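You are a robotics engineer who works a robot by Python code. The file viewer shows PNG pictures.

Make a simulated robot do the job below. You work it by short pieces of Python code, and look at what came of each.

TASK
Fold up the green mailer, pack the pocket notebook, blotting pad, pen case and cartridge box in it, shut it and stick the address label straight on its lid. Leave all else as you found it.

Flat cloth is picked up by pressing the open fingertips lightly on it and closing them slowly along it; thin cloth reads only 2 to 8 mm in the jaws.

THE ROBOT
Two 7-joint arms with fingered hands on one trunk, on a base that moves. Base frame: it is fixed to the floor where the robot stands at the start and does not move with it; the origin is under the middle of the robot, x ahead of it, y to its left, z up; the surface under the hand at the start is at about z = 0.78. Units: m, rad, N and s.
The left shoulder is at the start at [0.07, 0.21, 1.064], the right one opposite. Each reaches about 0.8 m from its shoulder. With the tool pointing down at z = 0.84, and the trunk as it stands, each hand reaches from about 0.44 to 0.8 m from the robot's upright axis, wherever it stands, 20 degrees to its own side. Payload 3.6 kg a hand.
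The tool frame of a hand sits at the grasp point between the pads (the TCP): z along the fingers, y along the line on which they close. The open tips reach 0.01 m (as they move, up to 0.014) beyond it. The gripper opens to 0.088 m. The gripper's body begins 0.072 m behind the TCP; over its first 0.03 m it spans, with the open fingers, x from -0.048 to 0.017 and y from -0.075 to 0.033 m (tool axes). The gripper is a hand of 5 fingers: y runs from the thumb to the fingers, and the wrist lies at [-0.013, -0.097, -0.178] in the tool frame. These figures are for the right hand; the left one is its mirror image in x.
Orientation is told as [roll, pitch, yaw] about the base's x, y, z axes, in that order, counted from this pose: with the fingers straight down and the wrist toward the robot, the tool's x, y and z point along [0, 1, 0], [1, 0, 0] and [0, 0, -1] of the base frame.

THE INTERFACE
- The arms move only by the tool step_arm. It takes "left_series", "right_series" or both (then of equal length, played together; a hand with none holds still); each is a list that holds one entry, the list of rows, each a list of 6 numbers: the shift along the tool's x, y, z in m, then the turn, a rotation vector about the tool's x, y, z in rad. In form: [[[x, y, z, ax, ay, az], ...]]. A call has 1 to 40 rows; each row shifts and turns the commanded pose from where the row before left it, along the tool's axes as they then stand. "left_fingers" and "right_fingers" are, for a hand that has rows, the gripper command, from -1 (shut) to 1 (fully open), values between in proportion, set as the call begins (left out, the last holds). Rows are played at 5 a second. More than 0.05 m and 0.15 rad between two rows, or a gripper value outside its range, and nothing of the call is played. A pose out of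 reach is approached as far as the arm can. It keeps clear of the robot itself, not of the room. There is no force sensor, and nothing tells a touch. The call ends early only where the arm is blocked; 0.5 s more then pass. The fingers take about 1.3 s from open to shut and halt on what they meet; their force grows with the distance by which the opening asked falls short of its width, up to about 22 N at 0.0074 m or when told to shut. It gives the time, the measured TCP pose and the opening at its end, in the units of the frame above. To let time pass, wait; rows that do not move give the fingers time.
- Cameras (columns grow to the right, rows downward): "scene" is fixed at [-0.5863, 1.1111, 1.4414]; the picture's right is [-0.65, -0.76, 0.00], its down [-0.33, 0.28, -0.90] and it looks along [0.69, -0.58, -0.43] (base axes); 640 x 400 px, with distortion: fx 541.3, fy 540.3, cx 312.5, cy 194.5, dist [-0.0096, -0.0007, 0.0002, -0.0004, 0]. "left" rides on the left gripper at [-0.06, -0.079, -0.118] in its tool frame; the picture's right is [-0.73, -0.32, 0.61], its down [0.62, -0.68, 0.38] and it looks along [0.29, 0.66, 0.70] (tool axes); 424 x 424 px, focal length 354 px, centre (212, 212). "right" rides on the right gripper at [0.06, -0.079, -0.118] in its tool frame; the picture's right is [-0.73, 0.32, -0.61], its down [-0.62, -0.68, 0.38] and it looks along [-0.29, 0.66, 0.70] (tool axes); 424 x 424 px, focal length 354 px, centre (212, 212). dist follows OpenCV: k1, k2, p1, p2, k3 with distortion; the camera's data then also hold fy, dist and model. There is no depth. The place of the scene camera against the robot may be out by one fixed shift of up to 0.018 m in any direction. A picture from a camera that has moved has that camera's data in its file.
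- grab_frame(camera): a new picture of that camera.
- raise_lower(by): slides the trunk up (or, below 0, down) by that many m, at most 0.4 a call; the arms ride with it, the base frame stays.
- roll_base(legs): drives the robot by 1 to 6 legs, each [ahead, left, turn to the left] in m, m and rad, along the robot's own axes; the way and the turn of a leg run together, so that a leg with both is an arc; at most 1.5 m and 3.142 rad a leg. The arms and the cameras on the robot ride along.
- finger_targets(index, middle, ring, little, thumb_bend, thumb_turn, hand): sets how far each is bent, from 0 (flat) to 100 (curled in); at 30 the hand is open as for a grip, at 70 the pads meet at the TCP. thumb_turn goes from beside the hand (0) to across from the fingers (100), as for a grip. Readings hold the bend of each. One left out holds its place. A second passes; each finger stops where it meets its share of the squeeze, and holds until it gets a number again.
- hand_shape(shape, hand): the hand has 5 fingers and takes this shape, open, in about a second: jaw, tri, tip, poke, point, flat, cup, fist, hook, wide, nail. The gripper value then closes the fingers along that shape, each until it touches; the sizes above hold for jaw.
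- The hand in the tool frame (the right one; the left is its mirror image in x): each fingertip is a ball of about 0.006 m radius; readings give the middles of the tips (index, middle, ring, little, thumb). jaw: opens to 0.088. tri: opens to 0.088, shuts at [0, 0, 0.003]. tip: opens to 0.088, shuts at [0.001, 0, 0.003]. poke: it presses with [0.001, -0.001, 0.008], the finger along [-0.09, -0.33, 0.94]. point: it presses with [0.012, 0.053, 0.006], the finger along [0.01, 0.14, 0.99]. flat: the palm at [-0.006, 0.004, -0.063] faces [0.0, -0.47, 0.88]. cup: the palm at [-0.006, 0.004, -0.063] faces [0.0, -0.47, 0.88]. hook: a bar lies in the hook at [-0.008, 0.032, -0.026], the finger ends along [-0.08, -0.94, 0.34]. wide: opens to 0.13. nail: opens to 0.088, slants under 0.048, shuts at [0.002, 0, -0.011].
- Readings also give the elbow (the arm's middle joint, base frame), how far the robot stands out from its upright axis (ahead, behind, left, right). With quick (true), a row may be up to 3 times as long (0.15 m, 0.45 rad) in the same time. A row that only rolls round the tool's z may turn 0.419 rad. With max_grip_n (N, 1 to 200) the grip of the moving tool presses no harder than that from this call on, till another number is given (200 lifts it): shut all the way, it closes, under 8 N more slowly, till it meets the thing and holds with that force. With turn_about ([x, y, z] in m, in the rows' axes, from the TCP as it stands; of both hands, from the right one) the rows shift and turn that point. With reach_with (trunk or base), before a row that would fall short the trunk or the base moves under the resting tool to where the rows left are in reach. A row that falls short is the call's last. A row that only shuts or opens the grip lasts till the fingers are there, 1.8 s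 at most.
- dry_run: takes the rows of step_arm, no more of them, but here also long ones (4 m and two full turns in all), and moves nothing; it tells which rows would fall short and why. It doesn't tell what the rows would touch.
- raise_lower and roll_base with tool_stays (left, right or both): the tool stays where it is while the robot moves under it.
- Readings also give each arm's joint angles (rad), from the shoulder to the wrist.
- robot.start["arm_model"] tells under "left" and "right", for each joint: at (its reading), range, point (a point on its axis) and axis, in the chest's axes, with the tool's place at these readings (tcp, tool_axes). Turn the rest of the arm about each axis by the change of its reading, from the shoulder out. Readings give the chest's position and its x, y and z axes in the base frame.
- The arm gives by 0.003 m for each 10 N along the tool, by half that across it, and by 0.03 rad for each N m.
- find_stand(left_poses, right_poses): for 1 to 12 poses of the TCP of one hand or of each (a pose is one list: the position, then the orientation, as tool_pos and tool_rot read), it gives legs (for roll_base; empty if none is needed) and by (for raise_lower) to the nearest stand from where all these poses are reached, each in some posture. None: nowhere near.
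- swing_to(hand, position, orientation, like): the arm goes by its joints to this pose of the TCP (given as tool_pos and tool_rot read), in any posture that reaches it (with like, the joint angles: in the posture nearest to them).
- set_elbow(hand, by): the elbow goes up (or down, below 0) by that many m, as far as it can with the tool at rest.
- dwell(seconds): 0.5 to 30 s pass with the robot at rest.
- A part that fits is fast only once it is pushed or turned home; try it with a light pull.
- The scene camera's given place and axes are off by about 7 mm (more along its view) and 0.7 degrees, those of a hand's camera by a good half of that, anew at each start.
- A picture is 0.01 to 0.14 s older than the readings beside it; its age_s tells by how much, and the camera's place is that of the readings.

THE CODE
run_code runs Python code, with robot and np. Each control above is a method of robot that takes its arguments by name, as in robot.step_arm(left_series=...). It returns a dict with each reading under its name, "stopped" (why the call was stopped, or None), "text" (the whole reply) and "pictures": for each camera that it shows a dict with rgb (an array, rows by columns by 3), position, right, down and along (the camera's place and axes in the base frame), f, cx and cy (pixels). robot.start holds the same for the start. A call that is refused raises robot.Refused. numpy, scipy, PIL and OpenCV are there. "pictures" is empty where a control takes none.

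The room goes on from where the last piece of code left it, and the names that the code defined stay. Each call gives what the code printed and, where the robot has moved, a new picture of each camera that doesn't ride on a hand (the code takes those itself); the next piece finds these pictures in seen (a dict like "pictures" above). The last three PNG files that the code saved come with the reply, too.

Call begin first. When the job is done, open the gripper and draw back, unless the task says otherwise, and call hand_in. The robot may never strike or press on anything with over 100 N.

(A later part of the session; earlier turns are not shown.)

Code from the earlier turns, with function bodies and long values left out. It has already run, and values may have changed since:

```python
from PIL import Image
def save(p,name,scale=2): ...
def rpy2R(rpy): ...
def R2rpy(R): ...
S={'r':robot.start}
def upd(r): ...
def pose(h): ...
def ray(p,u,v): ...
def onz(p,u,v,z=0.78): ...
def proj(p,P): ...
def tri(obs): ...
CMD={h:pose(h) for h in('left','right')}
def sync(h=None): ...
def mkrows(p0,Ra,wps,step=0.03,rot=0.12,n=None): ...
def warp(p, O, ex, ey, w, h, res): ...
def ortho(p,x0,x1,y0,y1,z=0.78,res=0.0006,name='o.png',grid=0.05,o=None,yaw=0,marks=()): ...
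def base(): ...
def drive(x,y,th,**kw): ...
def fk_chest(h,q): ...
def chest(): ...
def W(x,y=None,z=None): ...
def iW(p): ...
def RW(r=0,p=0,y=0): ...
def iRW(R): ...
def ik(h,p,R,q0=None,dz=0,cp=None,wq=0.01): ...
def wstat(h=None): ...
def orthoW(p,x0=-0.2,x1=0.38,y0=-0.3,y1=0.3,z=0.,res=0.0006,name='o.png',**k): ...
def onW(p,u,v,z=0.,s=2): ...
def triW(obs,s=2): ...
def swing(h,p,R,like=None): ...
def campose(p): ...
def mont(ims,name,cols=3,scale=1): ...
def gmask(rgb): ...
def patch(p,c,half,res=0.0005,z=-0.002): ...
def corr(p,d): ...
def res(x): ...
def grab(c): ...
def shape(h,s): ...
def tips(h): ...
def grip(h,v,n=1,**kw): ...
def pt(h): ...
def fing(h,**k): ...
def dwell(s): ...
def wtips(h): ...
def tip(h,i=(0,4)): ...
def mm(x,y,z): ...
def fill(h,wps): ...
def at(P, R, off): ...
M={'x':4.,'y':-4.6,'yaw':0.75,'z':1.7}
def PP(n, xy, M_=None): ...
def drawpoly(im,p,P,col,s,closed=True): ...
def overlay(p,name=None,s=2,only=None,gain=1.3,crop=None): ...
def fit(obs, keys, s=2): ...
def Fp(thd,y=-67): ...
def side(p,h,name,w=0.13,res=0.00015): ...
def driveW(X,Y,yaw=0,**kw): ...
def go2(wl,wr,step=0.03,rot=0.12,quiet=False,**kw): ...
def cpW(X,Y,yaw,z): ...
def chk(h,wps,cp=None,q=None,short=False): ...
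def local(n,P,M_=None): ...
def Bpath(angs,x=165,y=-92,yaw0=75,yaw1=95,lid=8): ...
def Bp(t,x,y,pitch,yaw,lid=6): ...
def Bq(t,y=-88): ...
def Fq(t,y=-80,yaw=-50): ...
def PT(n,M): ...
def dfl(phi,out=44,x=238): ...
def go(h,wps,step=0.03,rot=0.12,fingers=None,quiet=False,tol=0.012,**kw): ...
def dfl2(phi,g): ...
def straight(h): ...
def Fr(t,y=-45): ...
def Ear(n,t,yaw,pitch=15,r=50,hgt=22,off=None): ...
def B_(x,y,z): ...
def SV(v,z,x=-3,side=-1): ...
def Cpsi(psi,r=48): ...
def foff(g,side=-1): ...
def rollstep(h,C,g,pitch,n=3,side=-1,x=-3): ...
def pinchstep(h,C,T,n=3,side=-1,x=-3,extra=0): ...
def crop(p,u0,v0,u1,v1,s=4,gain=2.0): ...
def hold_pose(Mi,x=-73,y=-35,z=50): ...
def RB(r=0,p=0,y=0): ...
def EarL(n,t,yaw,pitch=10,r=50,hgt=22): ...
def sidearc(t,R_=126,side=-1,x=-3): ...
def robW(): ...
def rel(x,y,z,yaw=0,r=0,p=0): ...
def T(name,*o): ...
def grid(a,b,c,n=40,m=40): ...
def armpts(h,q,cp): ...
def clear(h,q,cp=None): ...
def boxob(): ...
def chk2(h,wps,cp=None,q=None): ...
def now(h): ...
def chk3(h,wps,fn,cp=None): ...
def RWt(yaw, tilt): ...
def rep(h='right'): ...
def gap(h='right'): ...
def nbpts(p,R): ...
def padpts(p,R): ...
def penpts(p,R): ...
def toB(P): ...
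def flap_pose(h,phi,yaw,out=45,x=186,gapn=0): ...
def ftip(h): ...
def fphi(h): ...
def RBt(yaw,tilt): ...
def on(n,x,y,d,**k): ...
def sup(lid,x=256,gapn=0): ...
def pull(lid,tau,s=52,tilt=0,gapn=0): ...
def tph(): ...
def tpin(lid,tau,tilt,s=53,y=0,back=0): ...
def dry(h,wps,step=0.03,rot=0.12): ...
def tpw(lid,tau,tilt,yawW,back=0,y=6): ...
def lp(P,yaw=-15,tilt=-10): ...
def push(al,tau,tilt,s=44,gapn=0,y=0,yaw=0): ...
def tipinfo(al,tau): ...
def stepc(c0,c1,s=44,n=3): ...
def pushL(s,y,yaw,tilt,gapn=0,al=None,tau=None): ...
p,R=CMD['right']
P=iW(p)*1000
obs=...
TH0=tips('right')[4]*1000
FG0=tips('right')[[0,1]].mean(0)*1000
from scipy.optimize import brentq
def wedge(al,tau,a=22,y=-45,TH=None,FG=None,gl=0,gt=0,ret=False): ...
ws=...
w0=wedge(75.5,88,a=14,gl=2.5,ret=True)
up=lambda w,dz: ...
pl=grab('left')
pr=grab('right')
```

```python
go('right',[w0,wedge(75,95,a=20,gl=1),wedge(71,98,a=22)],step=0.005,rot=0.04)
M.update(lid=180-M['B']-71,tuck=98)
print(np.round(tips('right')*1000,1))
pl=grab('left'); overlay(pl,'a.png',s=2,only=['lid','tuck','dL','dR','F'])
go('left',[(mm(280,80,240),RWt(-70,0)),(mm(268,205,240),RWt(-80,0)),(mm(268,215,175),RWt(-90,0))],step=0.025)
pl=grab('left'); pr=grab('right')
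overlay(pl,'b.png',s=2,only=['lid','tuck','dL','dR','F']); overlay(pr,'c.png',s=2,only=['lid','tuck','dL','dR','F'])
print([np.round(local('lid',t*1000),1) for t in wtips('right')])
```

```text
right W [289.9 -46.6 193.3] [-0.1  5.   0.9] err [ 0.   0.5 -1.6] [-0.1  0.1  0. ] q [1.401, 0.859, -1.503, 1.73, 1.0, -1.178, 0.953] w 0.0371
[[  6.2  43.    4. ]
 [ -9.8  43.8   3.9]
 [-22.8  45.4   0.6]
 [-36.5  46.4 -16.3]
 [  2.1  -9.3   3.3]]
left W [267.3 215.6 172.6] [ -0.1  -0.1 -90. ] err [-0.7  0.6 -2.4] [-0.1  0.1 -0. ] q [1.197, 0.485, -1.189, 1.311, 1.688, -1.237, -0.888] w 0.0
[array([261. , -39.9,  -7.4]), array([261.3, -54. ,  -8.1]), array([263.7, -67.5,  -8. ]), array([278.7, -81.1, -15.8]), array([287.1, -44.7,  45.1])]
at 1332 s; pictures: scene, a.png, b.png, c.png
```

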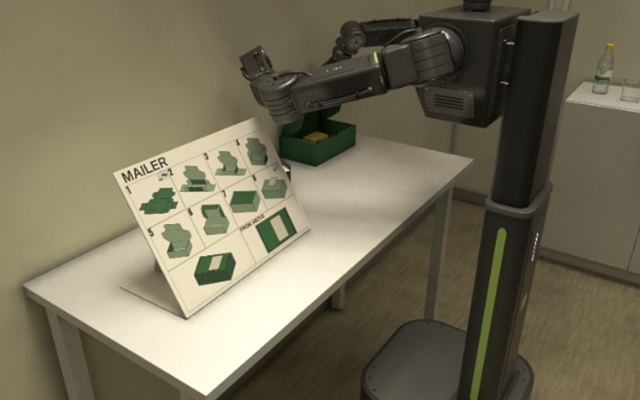

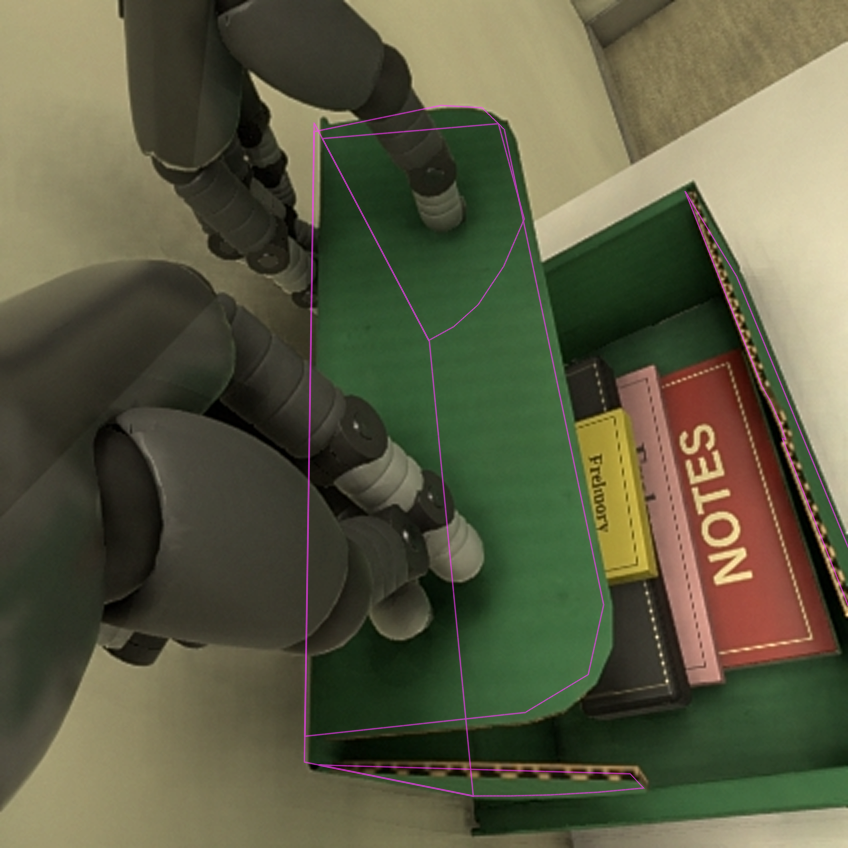

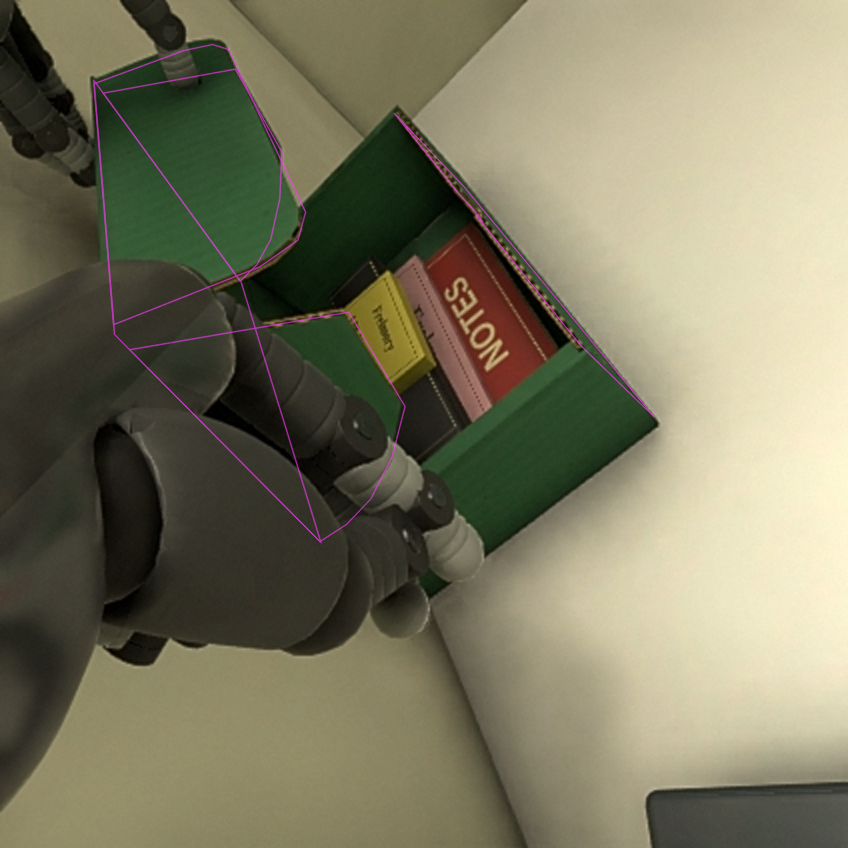

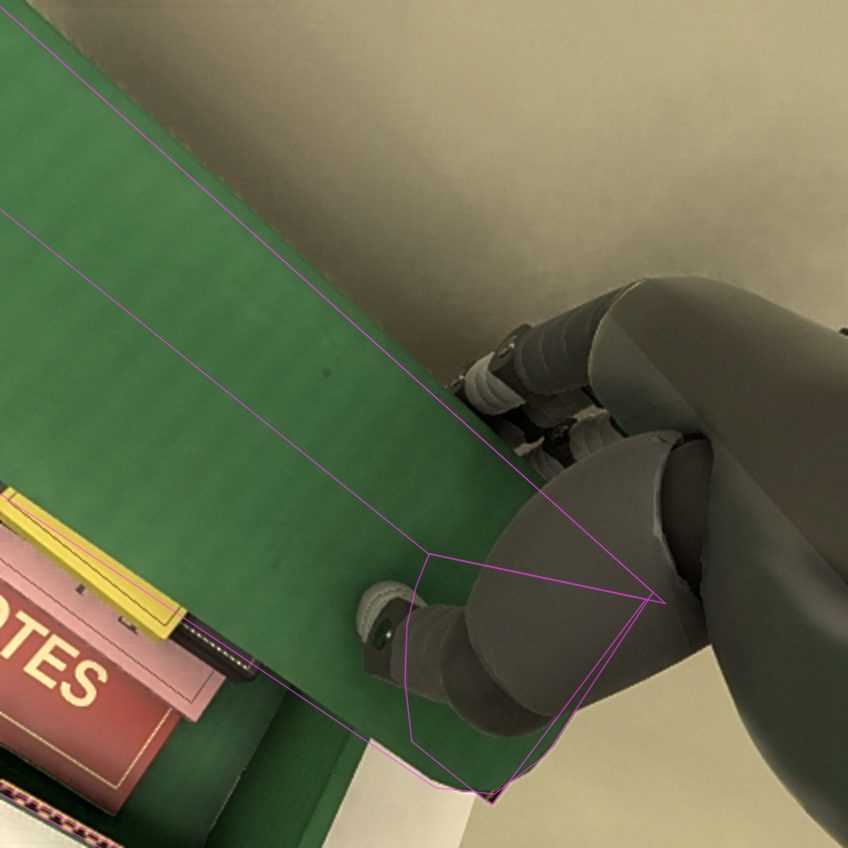

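```python
def curT():
    t=tips('right')*1000; return t[4],t[[0,1]].mean(0)
def wstep(c0,c1,n=4,a=22,show=True):
    TH,FG=curT(); TH=TH.copy(); TH[0]=1.5
    ws=[wedge(*(np.array(c0,float)*(1-t)+np.array(c1,float)*t),a=a,TH=TH,FG=FG) for t in np.linspace(0,1,n+1)[1:]]
    go('right',ws,step=0.005,rot=0.04); M.update(lid=180-M['B']-c1[0],tuck=c1[1])
    print(np.round(tips('right')*1000,1)[[0,1,2,4]].tolist())
    global pl,pr
    pl=grab('left'); pr=grab('right')
    if show:
        overlay(pl,'b.png',s=2,only=['lid','tuck','dL','dR','F']); overlay(pr,'c.png',s=2,only=['lid','tuck','dL','dR','F'])
wstep((71,98),(55,100))
```

```text
right W [261.2 -48.8 165.2] [  0.1 -15.5   1. ] err [ 0.8 -0.  -0. ] [0.1 0.2 0.1] q [1.218, 1.025, -1.545, 2.051, 0.374, -1.045, 1.358] w 0.0414
[[5.1, 43.0, 3.7], [-9.1, 45.5, 3.1], [-22.8, 45.4, 0.6], [-0.3, -13.3, -0.5]]
at 1334 s; pictures: scene, b.png, c.png
```

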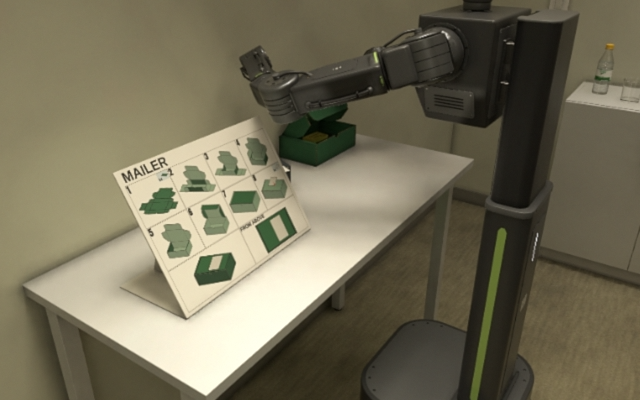

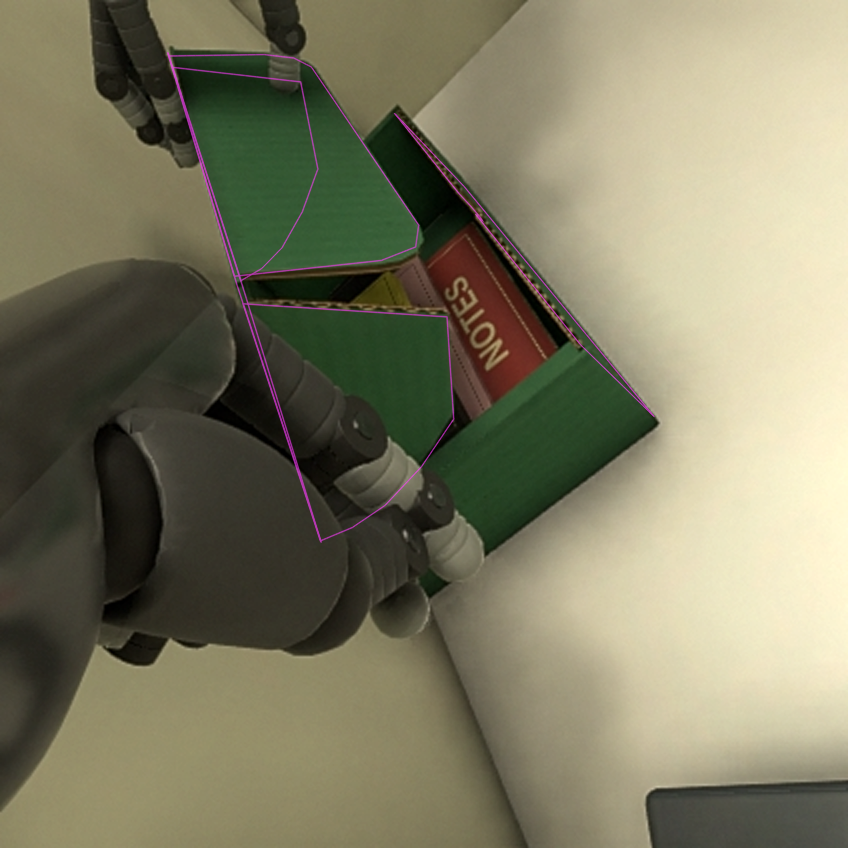

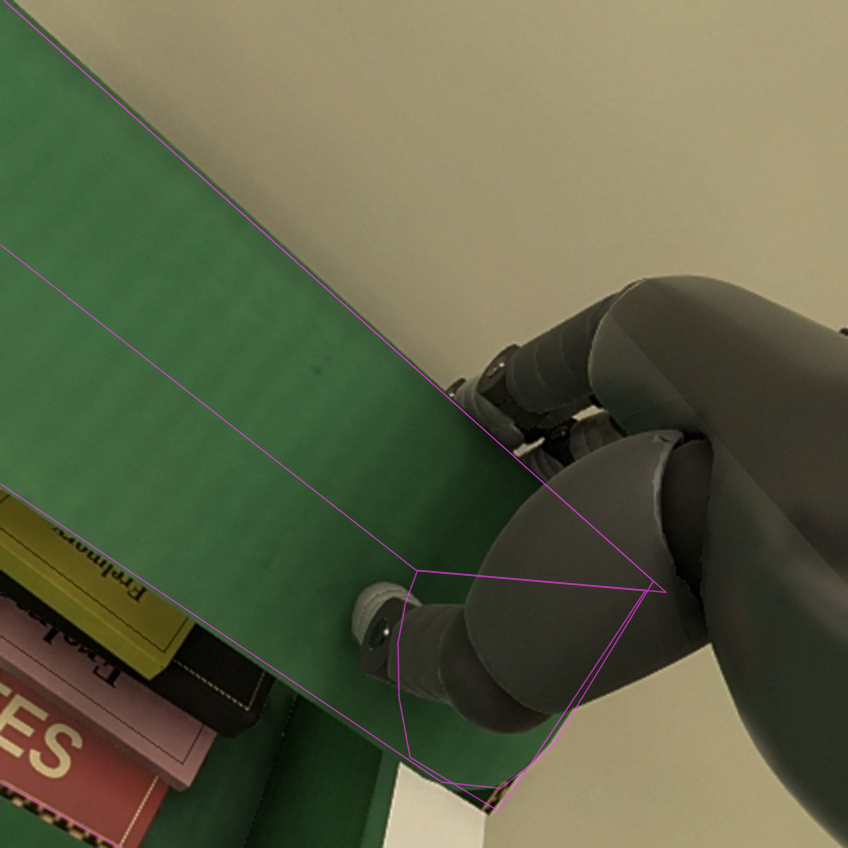

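```python
print([np.round(local('tuck',t*1000),1) for t in wtips('right')[[4]]],[np.round(local('lid',t*1000),1) for t in wtips('right')[:3]])
wstep((55,100),(40,104),a=23)
print([np.round(local('tuck',t*1000),1) for t in wtips('right')[[4]]],[np.round(local('lid',t*1000),1) for t in wtips('right')[:3]])
```

```text
[array([330. , -46.9,  -8.6])] [array([261.8, -41.4,  -4.9]), array([261.4, -55.5,  -7.5]), array([263.8, -69.3,  -8.3])]
right W [243.  -47.2 133.9] [  0.1 -34.4   0.9] err [-1.2  1.8  0.9] [ 0.  -0.1  0.1] q [0.956, 1.045, -1.576, 2.096, -0.339, -1.059, 1.735] w 0.0409
[[4.7, 44.0, 4.1], [-9.4, 43.7, 3.5], [-22.8, 45.4, 0.6], [-0.8, -11.9, 0.3]]
[array([329. , -45.5,  -7.7])] [array([261.9, -40. ,  -7.2]), array([262.5, -54.1,  -7.1]), array([264.8, -67.5,  -9.5])]
at 1337 s; pictures: scene, b.png, c.png
```

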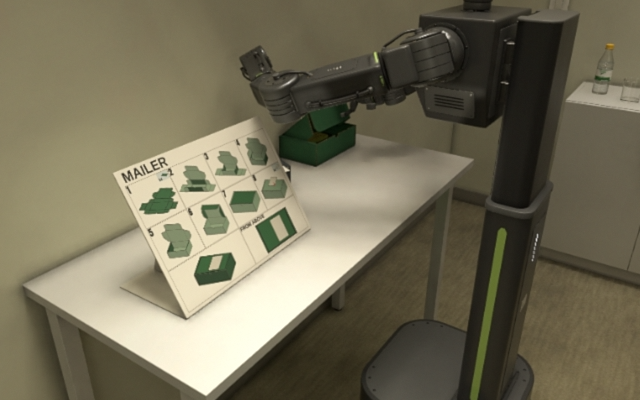

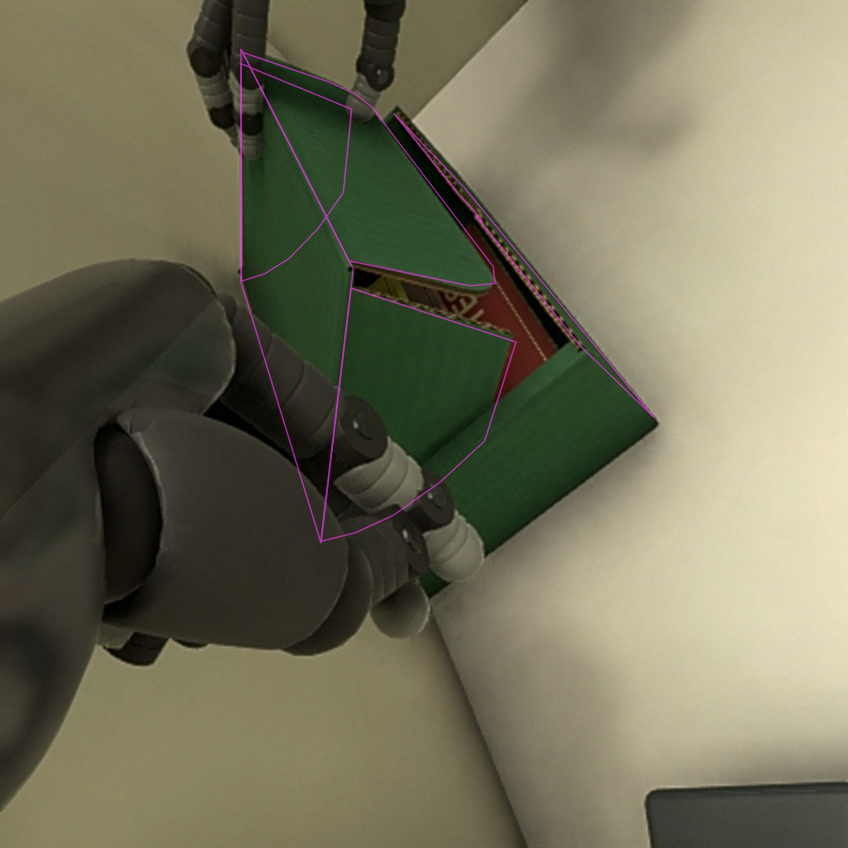

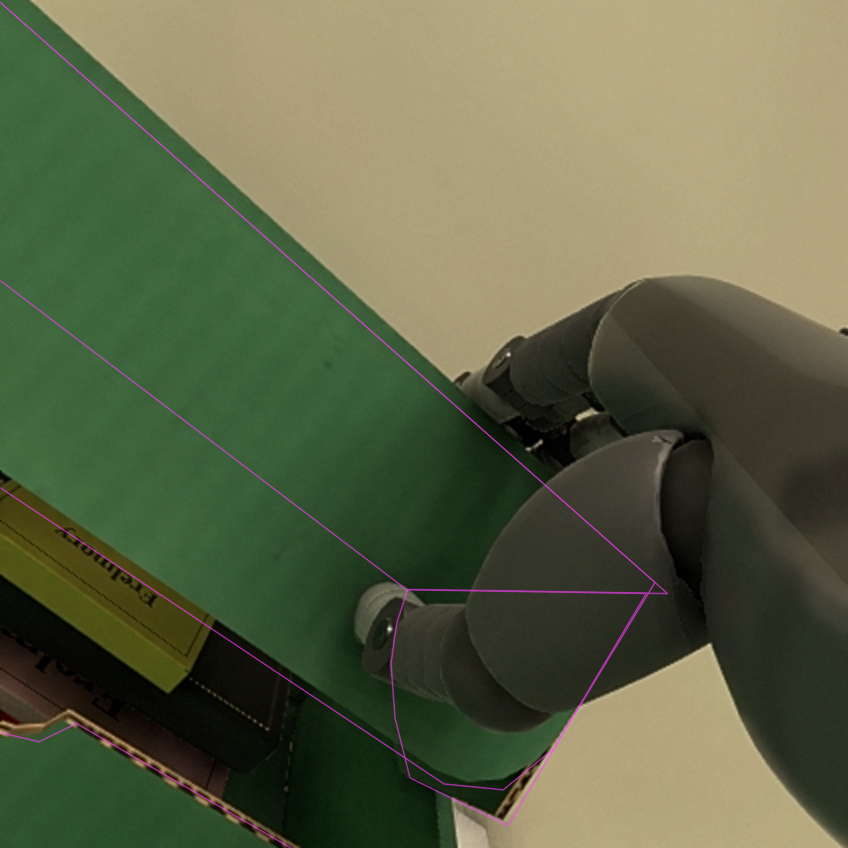

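```python
wstep((40,104),(32,106),a=23,n=2)
Image.fromarray(crop(pl,170,30,320,200,s=6,gain=1.8)).save('a.png')
```

```text
right W [236.7 -48.2 114.3] [  0.1 -42.9   1.1] err [-0.7  0.9 -1.4] [ 0.  -0.2  0.3] q [0.831, 1.016, -1.587, 2.033, -0.66, -1.103, 1.901] w 0.0408
[[4.7, 44.0, 4.1], [-9.4, 43.7, 3.5], [-22.8, 45.4, 0.6], [-0.8, -11.9, 0.3]]
at 1338 s; pictures: scene, b.png, c.png, a.png
```

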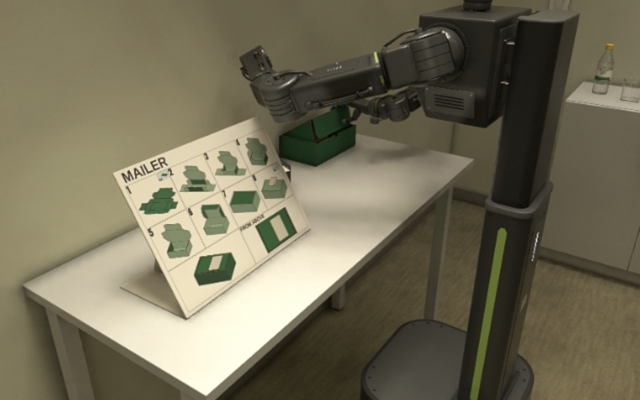

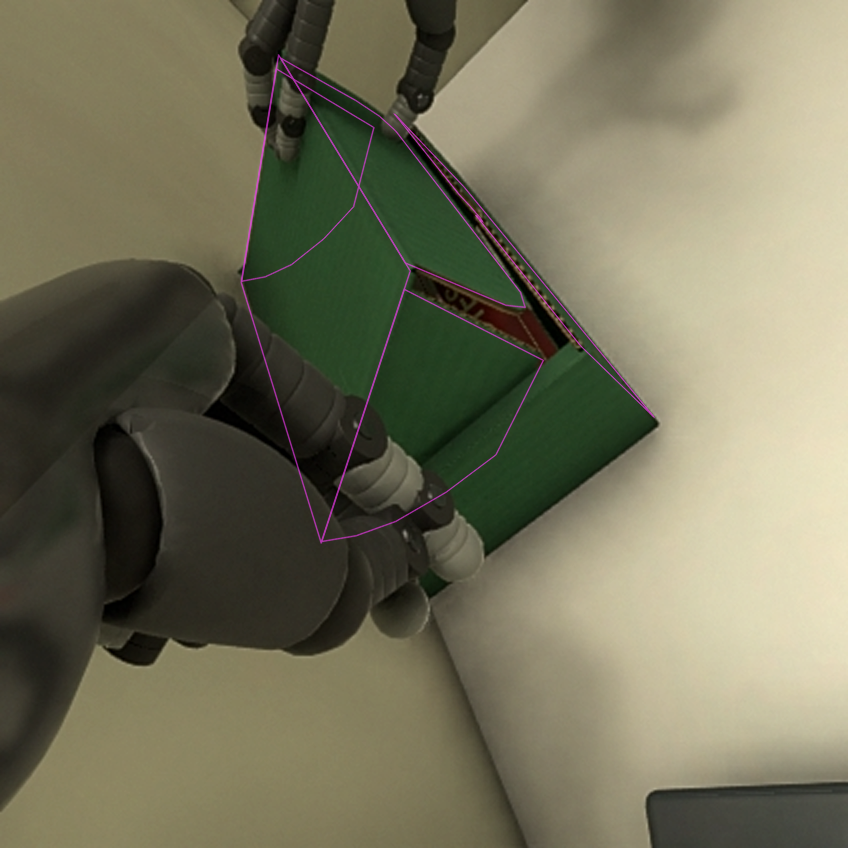

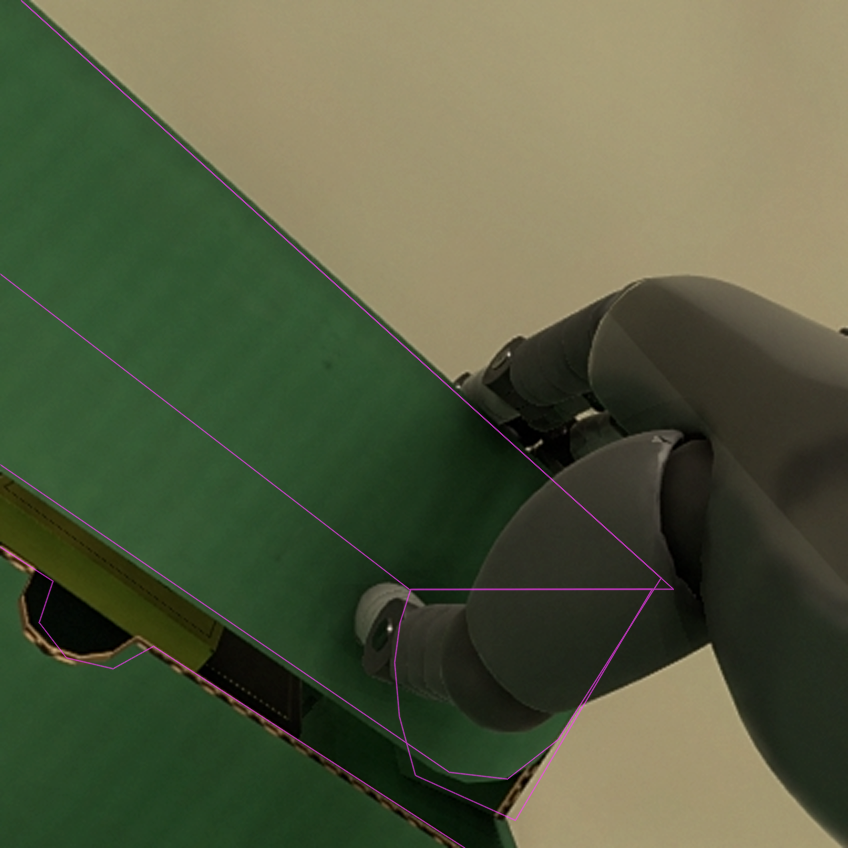

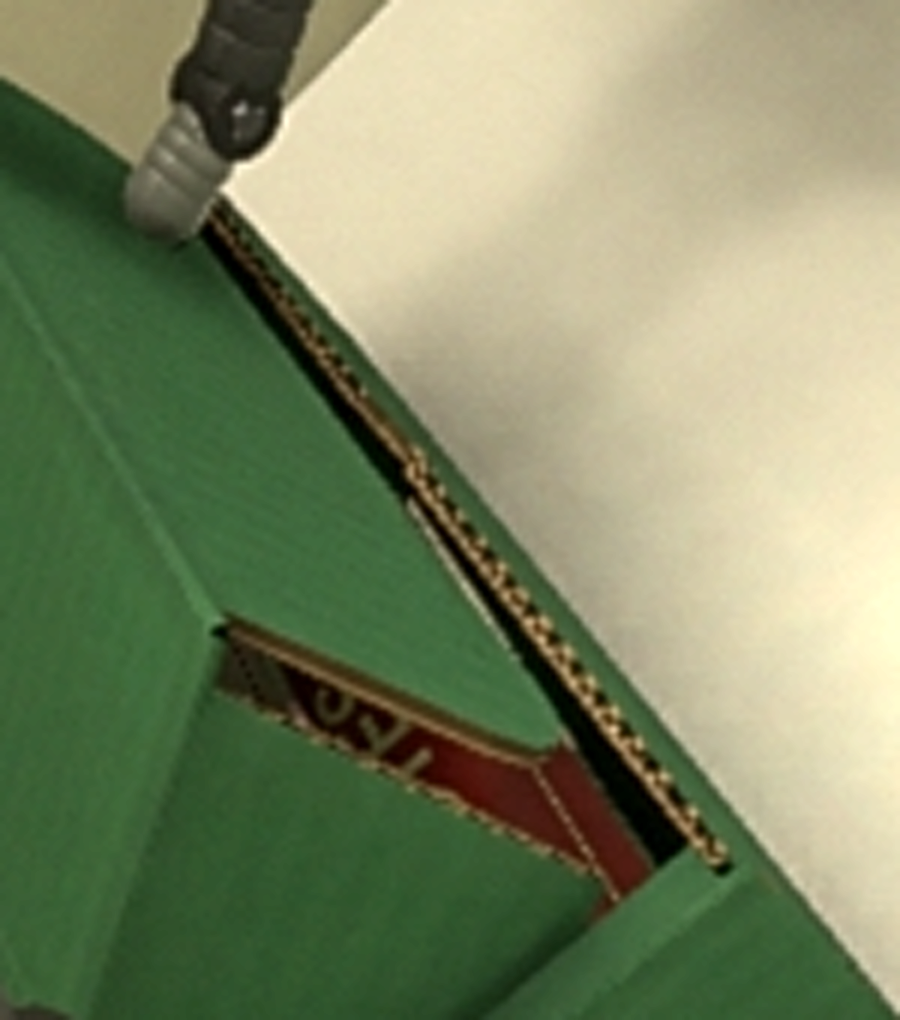

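```python
wstep((32,106),(27,106.5),a=23,n=2,show=False)
wstep((27,106.5),(23,104.5),a=23,n=1)
Image.fromarray(crop(pl,170,30,320,200,s=6,gain=1.8)).save('a.png')
print([np.round(toB(t*1000),1) for t in wtips('right')])
```

```text
right W [233.9 -46.6 102.5] [ -0.1 -48.2   1.1] err [-0.7  2.5 -1.5] [-0.   0.   0.2] q [0.766, 0.984, -1.593, 1.969, -0.836, -1.14, 2.0] w 0.0403
[[4.7, 44.0, 4.1], [-9.4, 43.7, 3.5], [-22.8, 45.4, 0.6], [-0.8, -11.9, 0.3]]
right W [230.7 -46.6  95.4] [ -0.5 -50.3   1.4] err [-1.1  2.6 -0.4] [-0.3 -0.   0.2] q [0.737, 0.965, -1.599, 1.929, -0.913, -1.161, 2.046] w 0.0406
[[4.7, 44.0, 4.1], [-9.4, 43.7, 3.5], [-22.8, 45.4, 0.6], [0.8, -12.1, 0.1]]
[array([-33.9, -38.9, 126.6]), array([-34.5, -53. , 126.8]), array([-35.6, -66.4, 130.1]), array([-47.9, -80.1, 141.7]), array([-72.8, -43.2,  86. ])]
at 1340 s; pictures: scene, b.png, c.png, a.png
```

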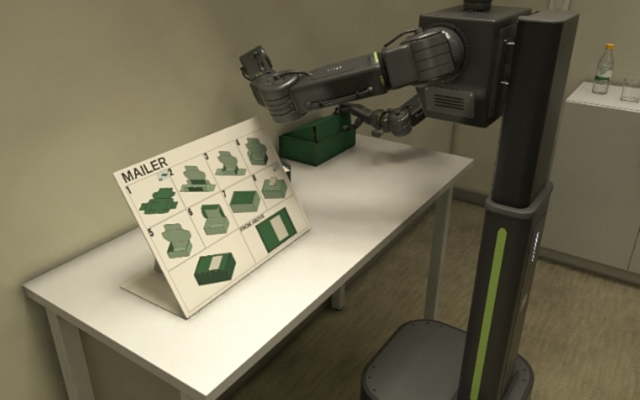

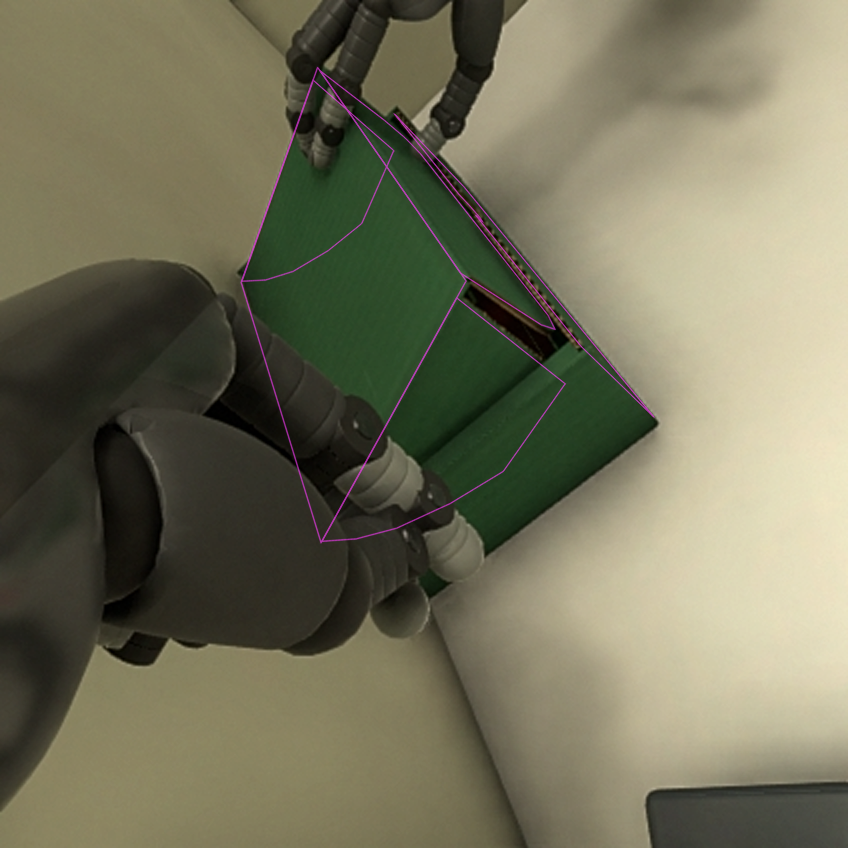

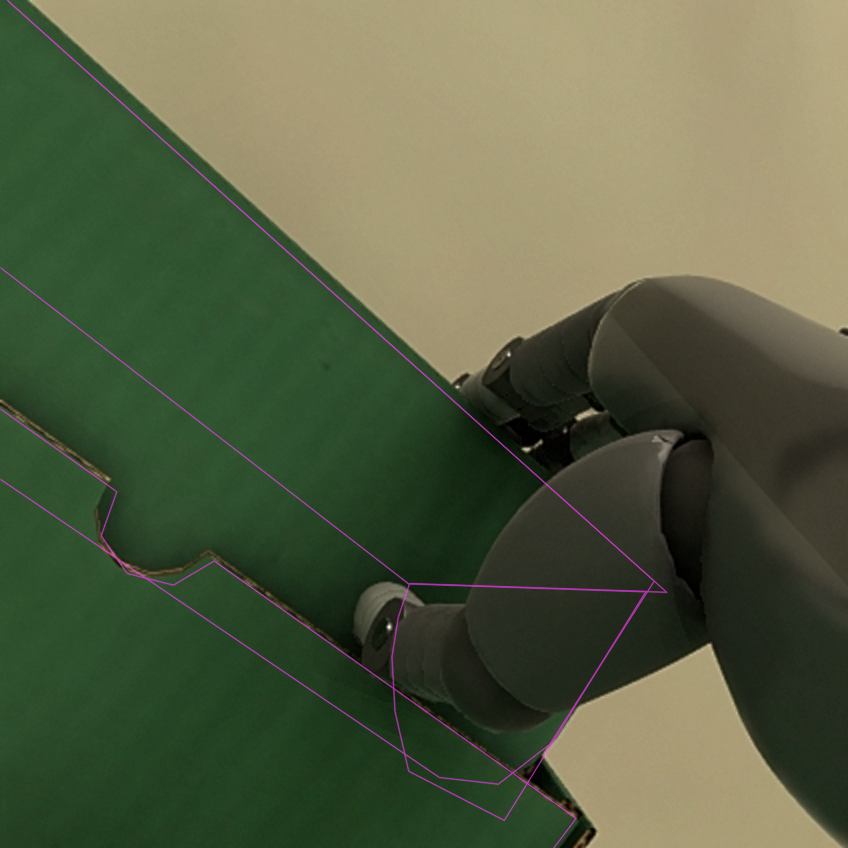

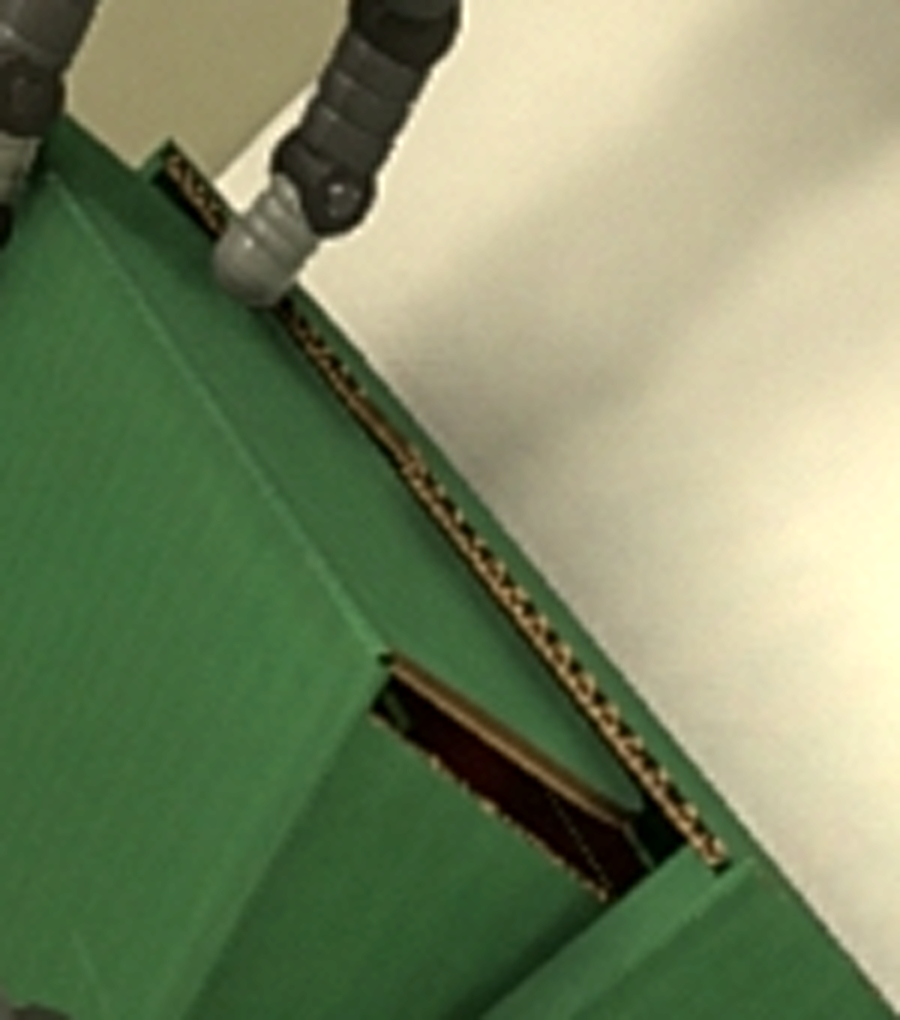

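```python
TH,FG=curT()
def lidp(al,tilt,a=23,y=-47,FG_=None,gl=0):
    Mi={**M,'lid':180-M['B']-al}
    return at(PP('lid',(284-a,y,-7.7-gl),Mi),RBt(0,tilt),FG if FG_ is None else FG_)
go('right',[lidp(23,-42),lidp(22,-34),lidp(21,-26)],step=0.006,rot=0.05)
fing('right',thumb_bend=35)
print(np.round(tips('right')*1000,1).tolist())
go('right',[lidp(17,-24),lidp(13,-22),lidp(10,-20)],step=0.004,rot=0.05)
print(np.round(tips('right')*1000,1).tolist())
M.update(lid=180-M['B']-10,tuck=98)
pl=grab('left'); pr=grab('right')
overlay(pl,'b.png',s=2,only=['lid','F']); overlay(pr,'c.png',s=2,only=['lid','F'])
```

```text
right W [219.7 -45.7 106.7] [  0.1 -26.2   0.8] err [-0.2  1.8 -0.9] [ 0.1 -0.2 -0. ] q [0.935, 1.051, -1.578, 2.117, -0.204, -1.061, 1.665] w 0.0396
[[4.9, 45.9, 2.8], [-8.8, 45.6, 3.6], [-22.8, 45.4, 0.6], [-36.5, 46.4, -16.3], [0.2, -45.7, 3.4]]
right W [211.  -46.7  89.9] [ -0.  -20.    0.9] err [-0.1  1.  -1.1] [-0.   0.   0.1] q [0.949, 1.047, -1.583, 2.107, -0.07, -1.047, 1.602] w 0.0816
[[4.8, 50.1, 2.8], [-8.8, 45.6, 3.6], [-22.8, 45.4, 0.6], [-36.5, 46.4, -16.3], [0.2, -45.7, 3.4]]
at 1346 s; pictures: scene, b.png, c.png
```

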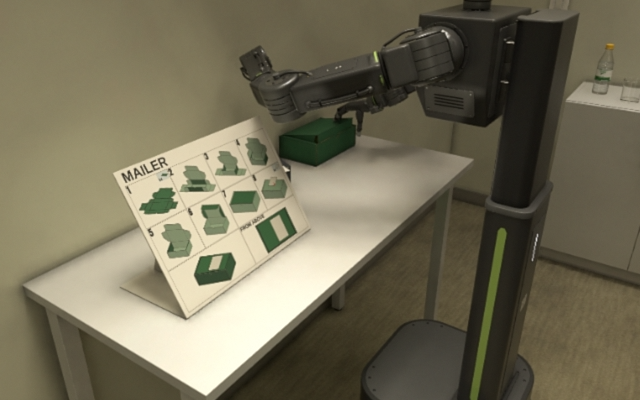

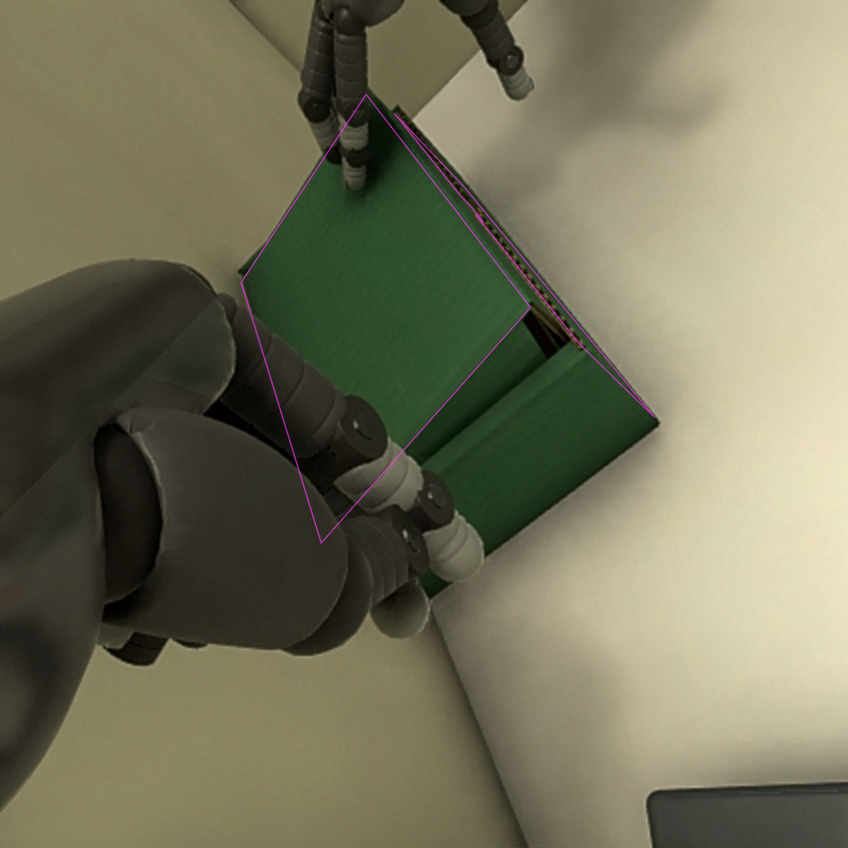

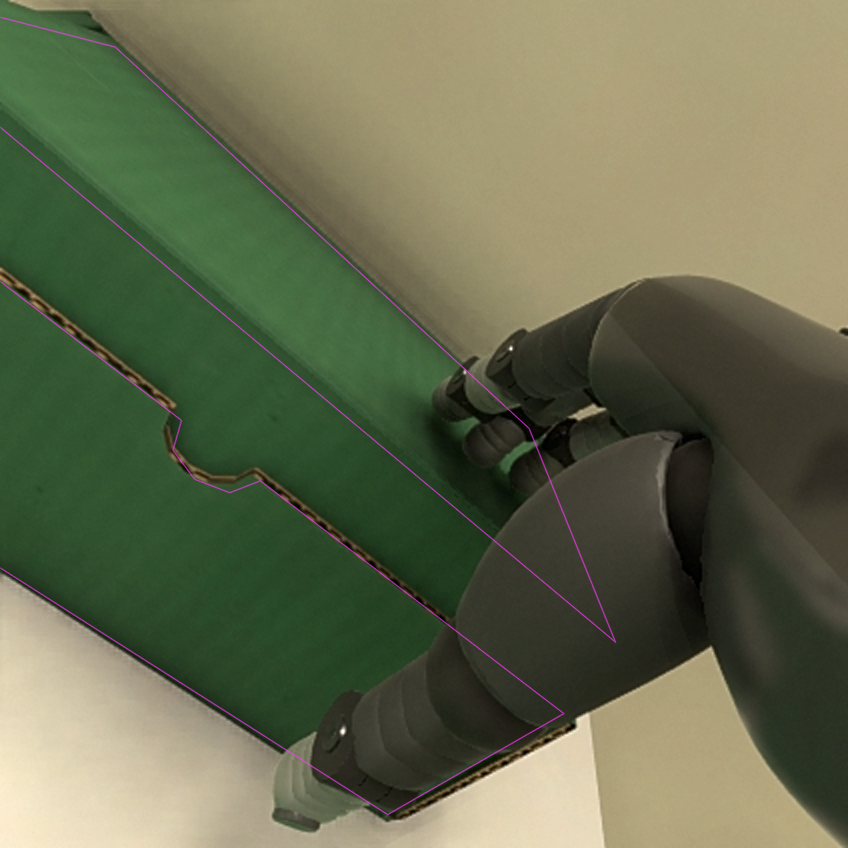

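```python
go('right',[lidp(7,-18),lidp(4,-16)],step=0.003,rot=0.05)
print(np.round(tips('right')*1000,1)[:3].tolist(),[np.round(toB(t*1000),1).tolist() for t in wtips('right')[:3]])
M.update(lid=180-M['B']-4,tuck=94)
pl=grab('left'); overlay(pl,'a.png',s=2,only=['lid','F'])
go('right',[lidp(2,-15),lidp(0,-14)],step=0.002,rot=0.05)
print(np.round(tips('right')*1000,1)[:3].tolist(),[np.round(toB(t*1000),1).tolist() for t in wtips('right')[:3]])
M.update(lid=180-M['B']-0,tuck=90)
pl=grab('left'); pr=grab('right')
overlay(pl,'b.png',s=2,only=['lid','F']); overlay(pr,'c.png',s=2,only=['lid','F'])
```

```text
right W [206.8 -46.3  81.4] [ -0.1 -16.3   0.9] err [-1.3  1.4 -0.6] [-0.1 -0.3 -0. ] q [0.963, 1.035, -1.587, 2.089, 0.021, -1.042, 1.559] w 0.0762
[[4.4, 44.9, 3.0], [-8.0, 45.4, 2.9], [-22.8, 45.4, 0.6]] [[-45.1, -38.8, 91.1], [-44.6, -51.2, 91.4], [-45.3, -66.0, 93.6]]
right W [206.9 -47.7  74.7] [  0.2 -13.9   0.9] err [-0.1  0.1 -0.8] [0.2 0.1 0. ] q [0.995, 1.028, -1.618, 2.065, 0.075, -1.023, 1.548] w 0.0763
[[5.1, 45.7, 3.2], [-7.3, 46.9, 4.2], [-22.8, 45.4, 0.6]] [[-43.9, -39.5, 82.6], [-42.5, -51.9, 81.8], [-44.8, -67.4, 84.9]]
at 1350 s; pictures: scene, a.png, b.png, c.png
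```

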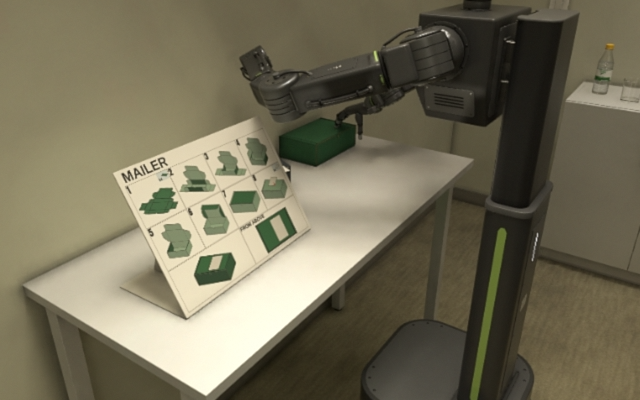

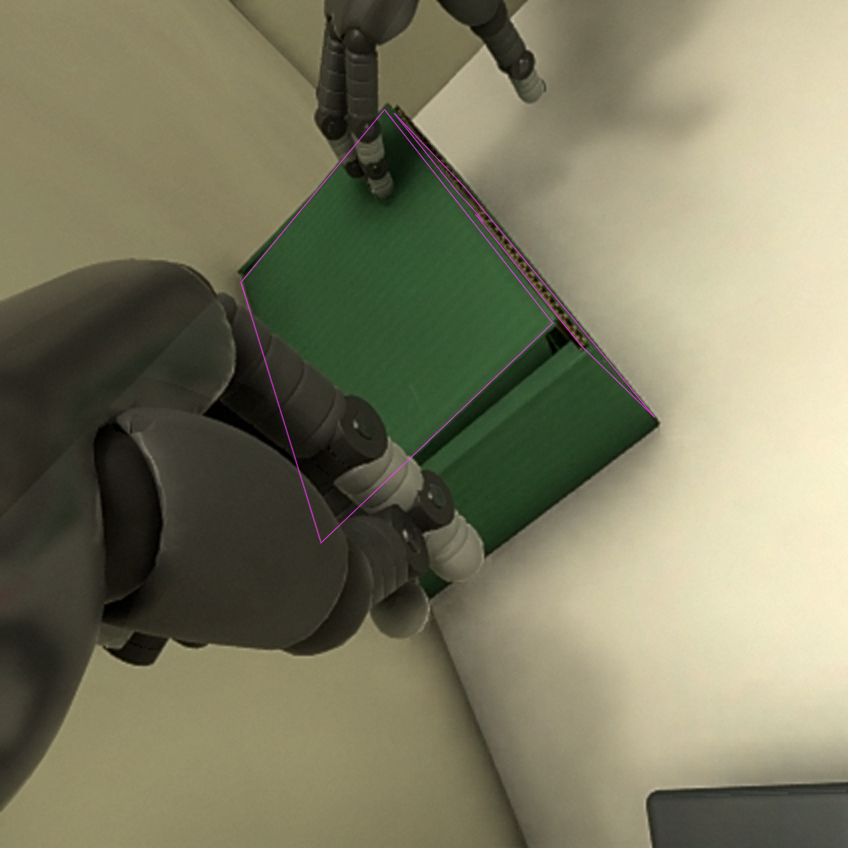

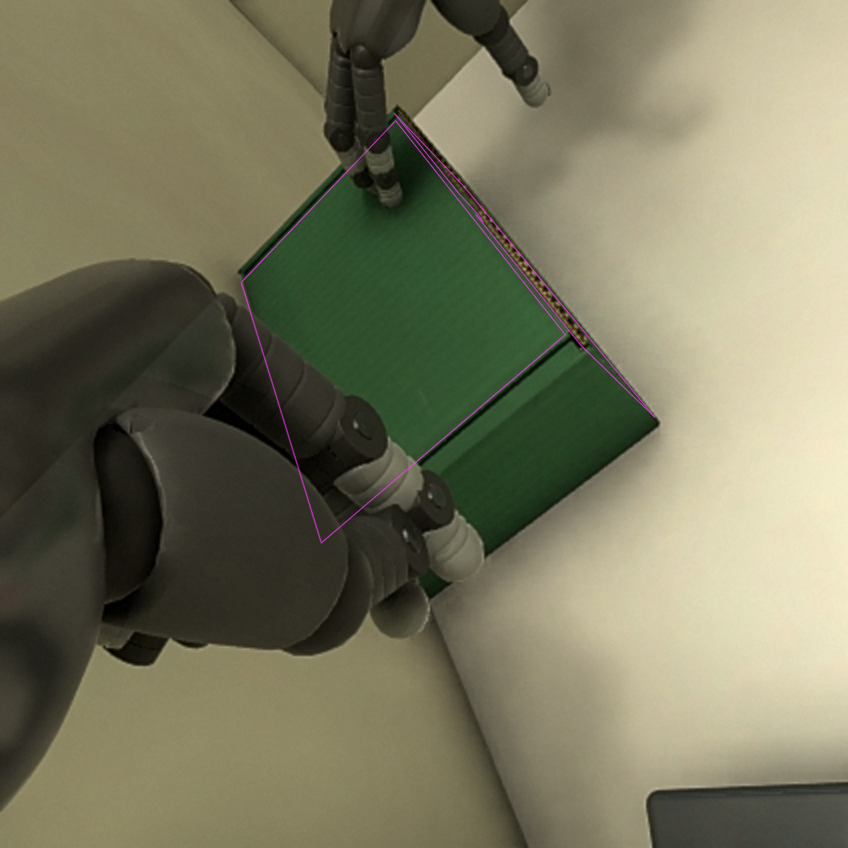

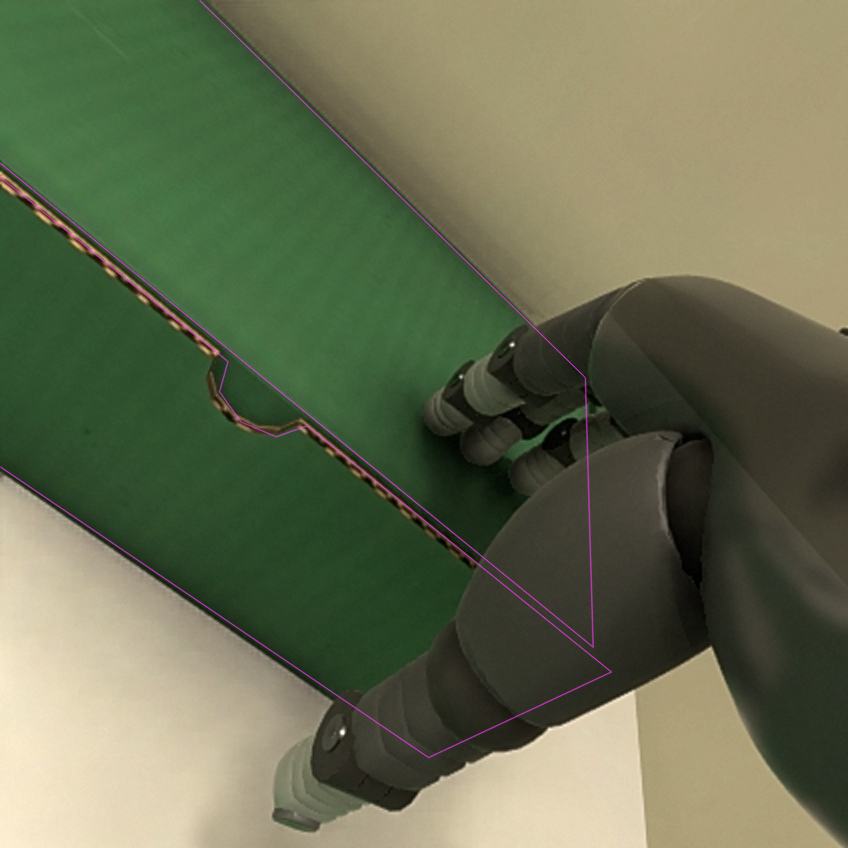

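```python
go('right',[lidp(-1.2,-14)],step=0.001,rot=0.05)
print(np.round(tips('right')*1000,1)[:3].tolist(),[np.round(toB(t*1000),1).tolist() for t in wtips('right')[:3]])
dwell(1.5)
pr0=grab('right')
go('right',[lidp(0,-14,gl=3),lidp(0,-14,gl=15)],step=0.003,rot=0.05)
dwell(3)
pl=grab('left'); pr=grab('right')
overlay(pr0,'a.png',s=2,only=['lid','F']);overlay(pl,'b.png',s=2,only=['lid','F']); overlay(pr,'c.png',s=2,only=['lid','F'])
```

```text
right W [207.2 -47.6  73.1] [  0.  -14.1   1. ] err [0.3 0.1 0.1] [ 0.  -0.1  0.1] q [0.988, 1.025, -1.616, 2.061, 0.063, -1.023, 1.553] w 0.0764
[[5.1, 45.7, 3.2], [-8.7, 44.5, 3.3], [-22.8, 45.4, 0.6]] [[-43.6, -39.4, 81.1], [-44.7, -53.2, 80.7], [-44.5, -67.3, 83.6]]
right W [207.7 -47.8  88.5] [  0.1 -13.7   0.9] err [ 0.7 -0.1 -2. ] [0.1 0.3 0. ] q [1.014, 1.044, -1.6, 2.096, 0.113, -1.042, 1.522] w 0.0764
at 1357 s; pictures: scene, a.png, b.png, c.png
```

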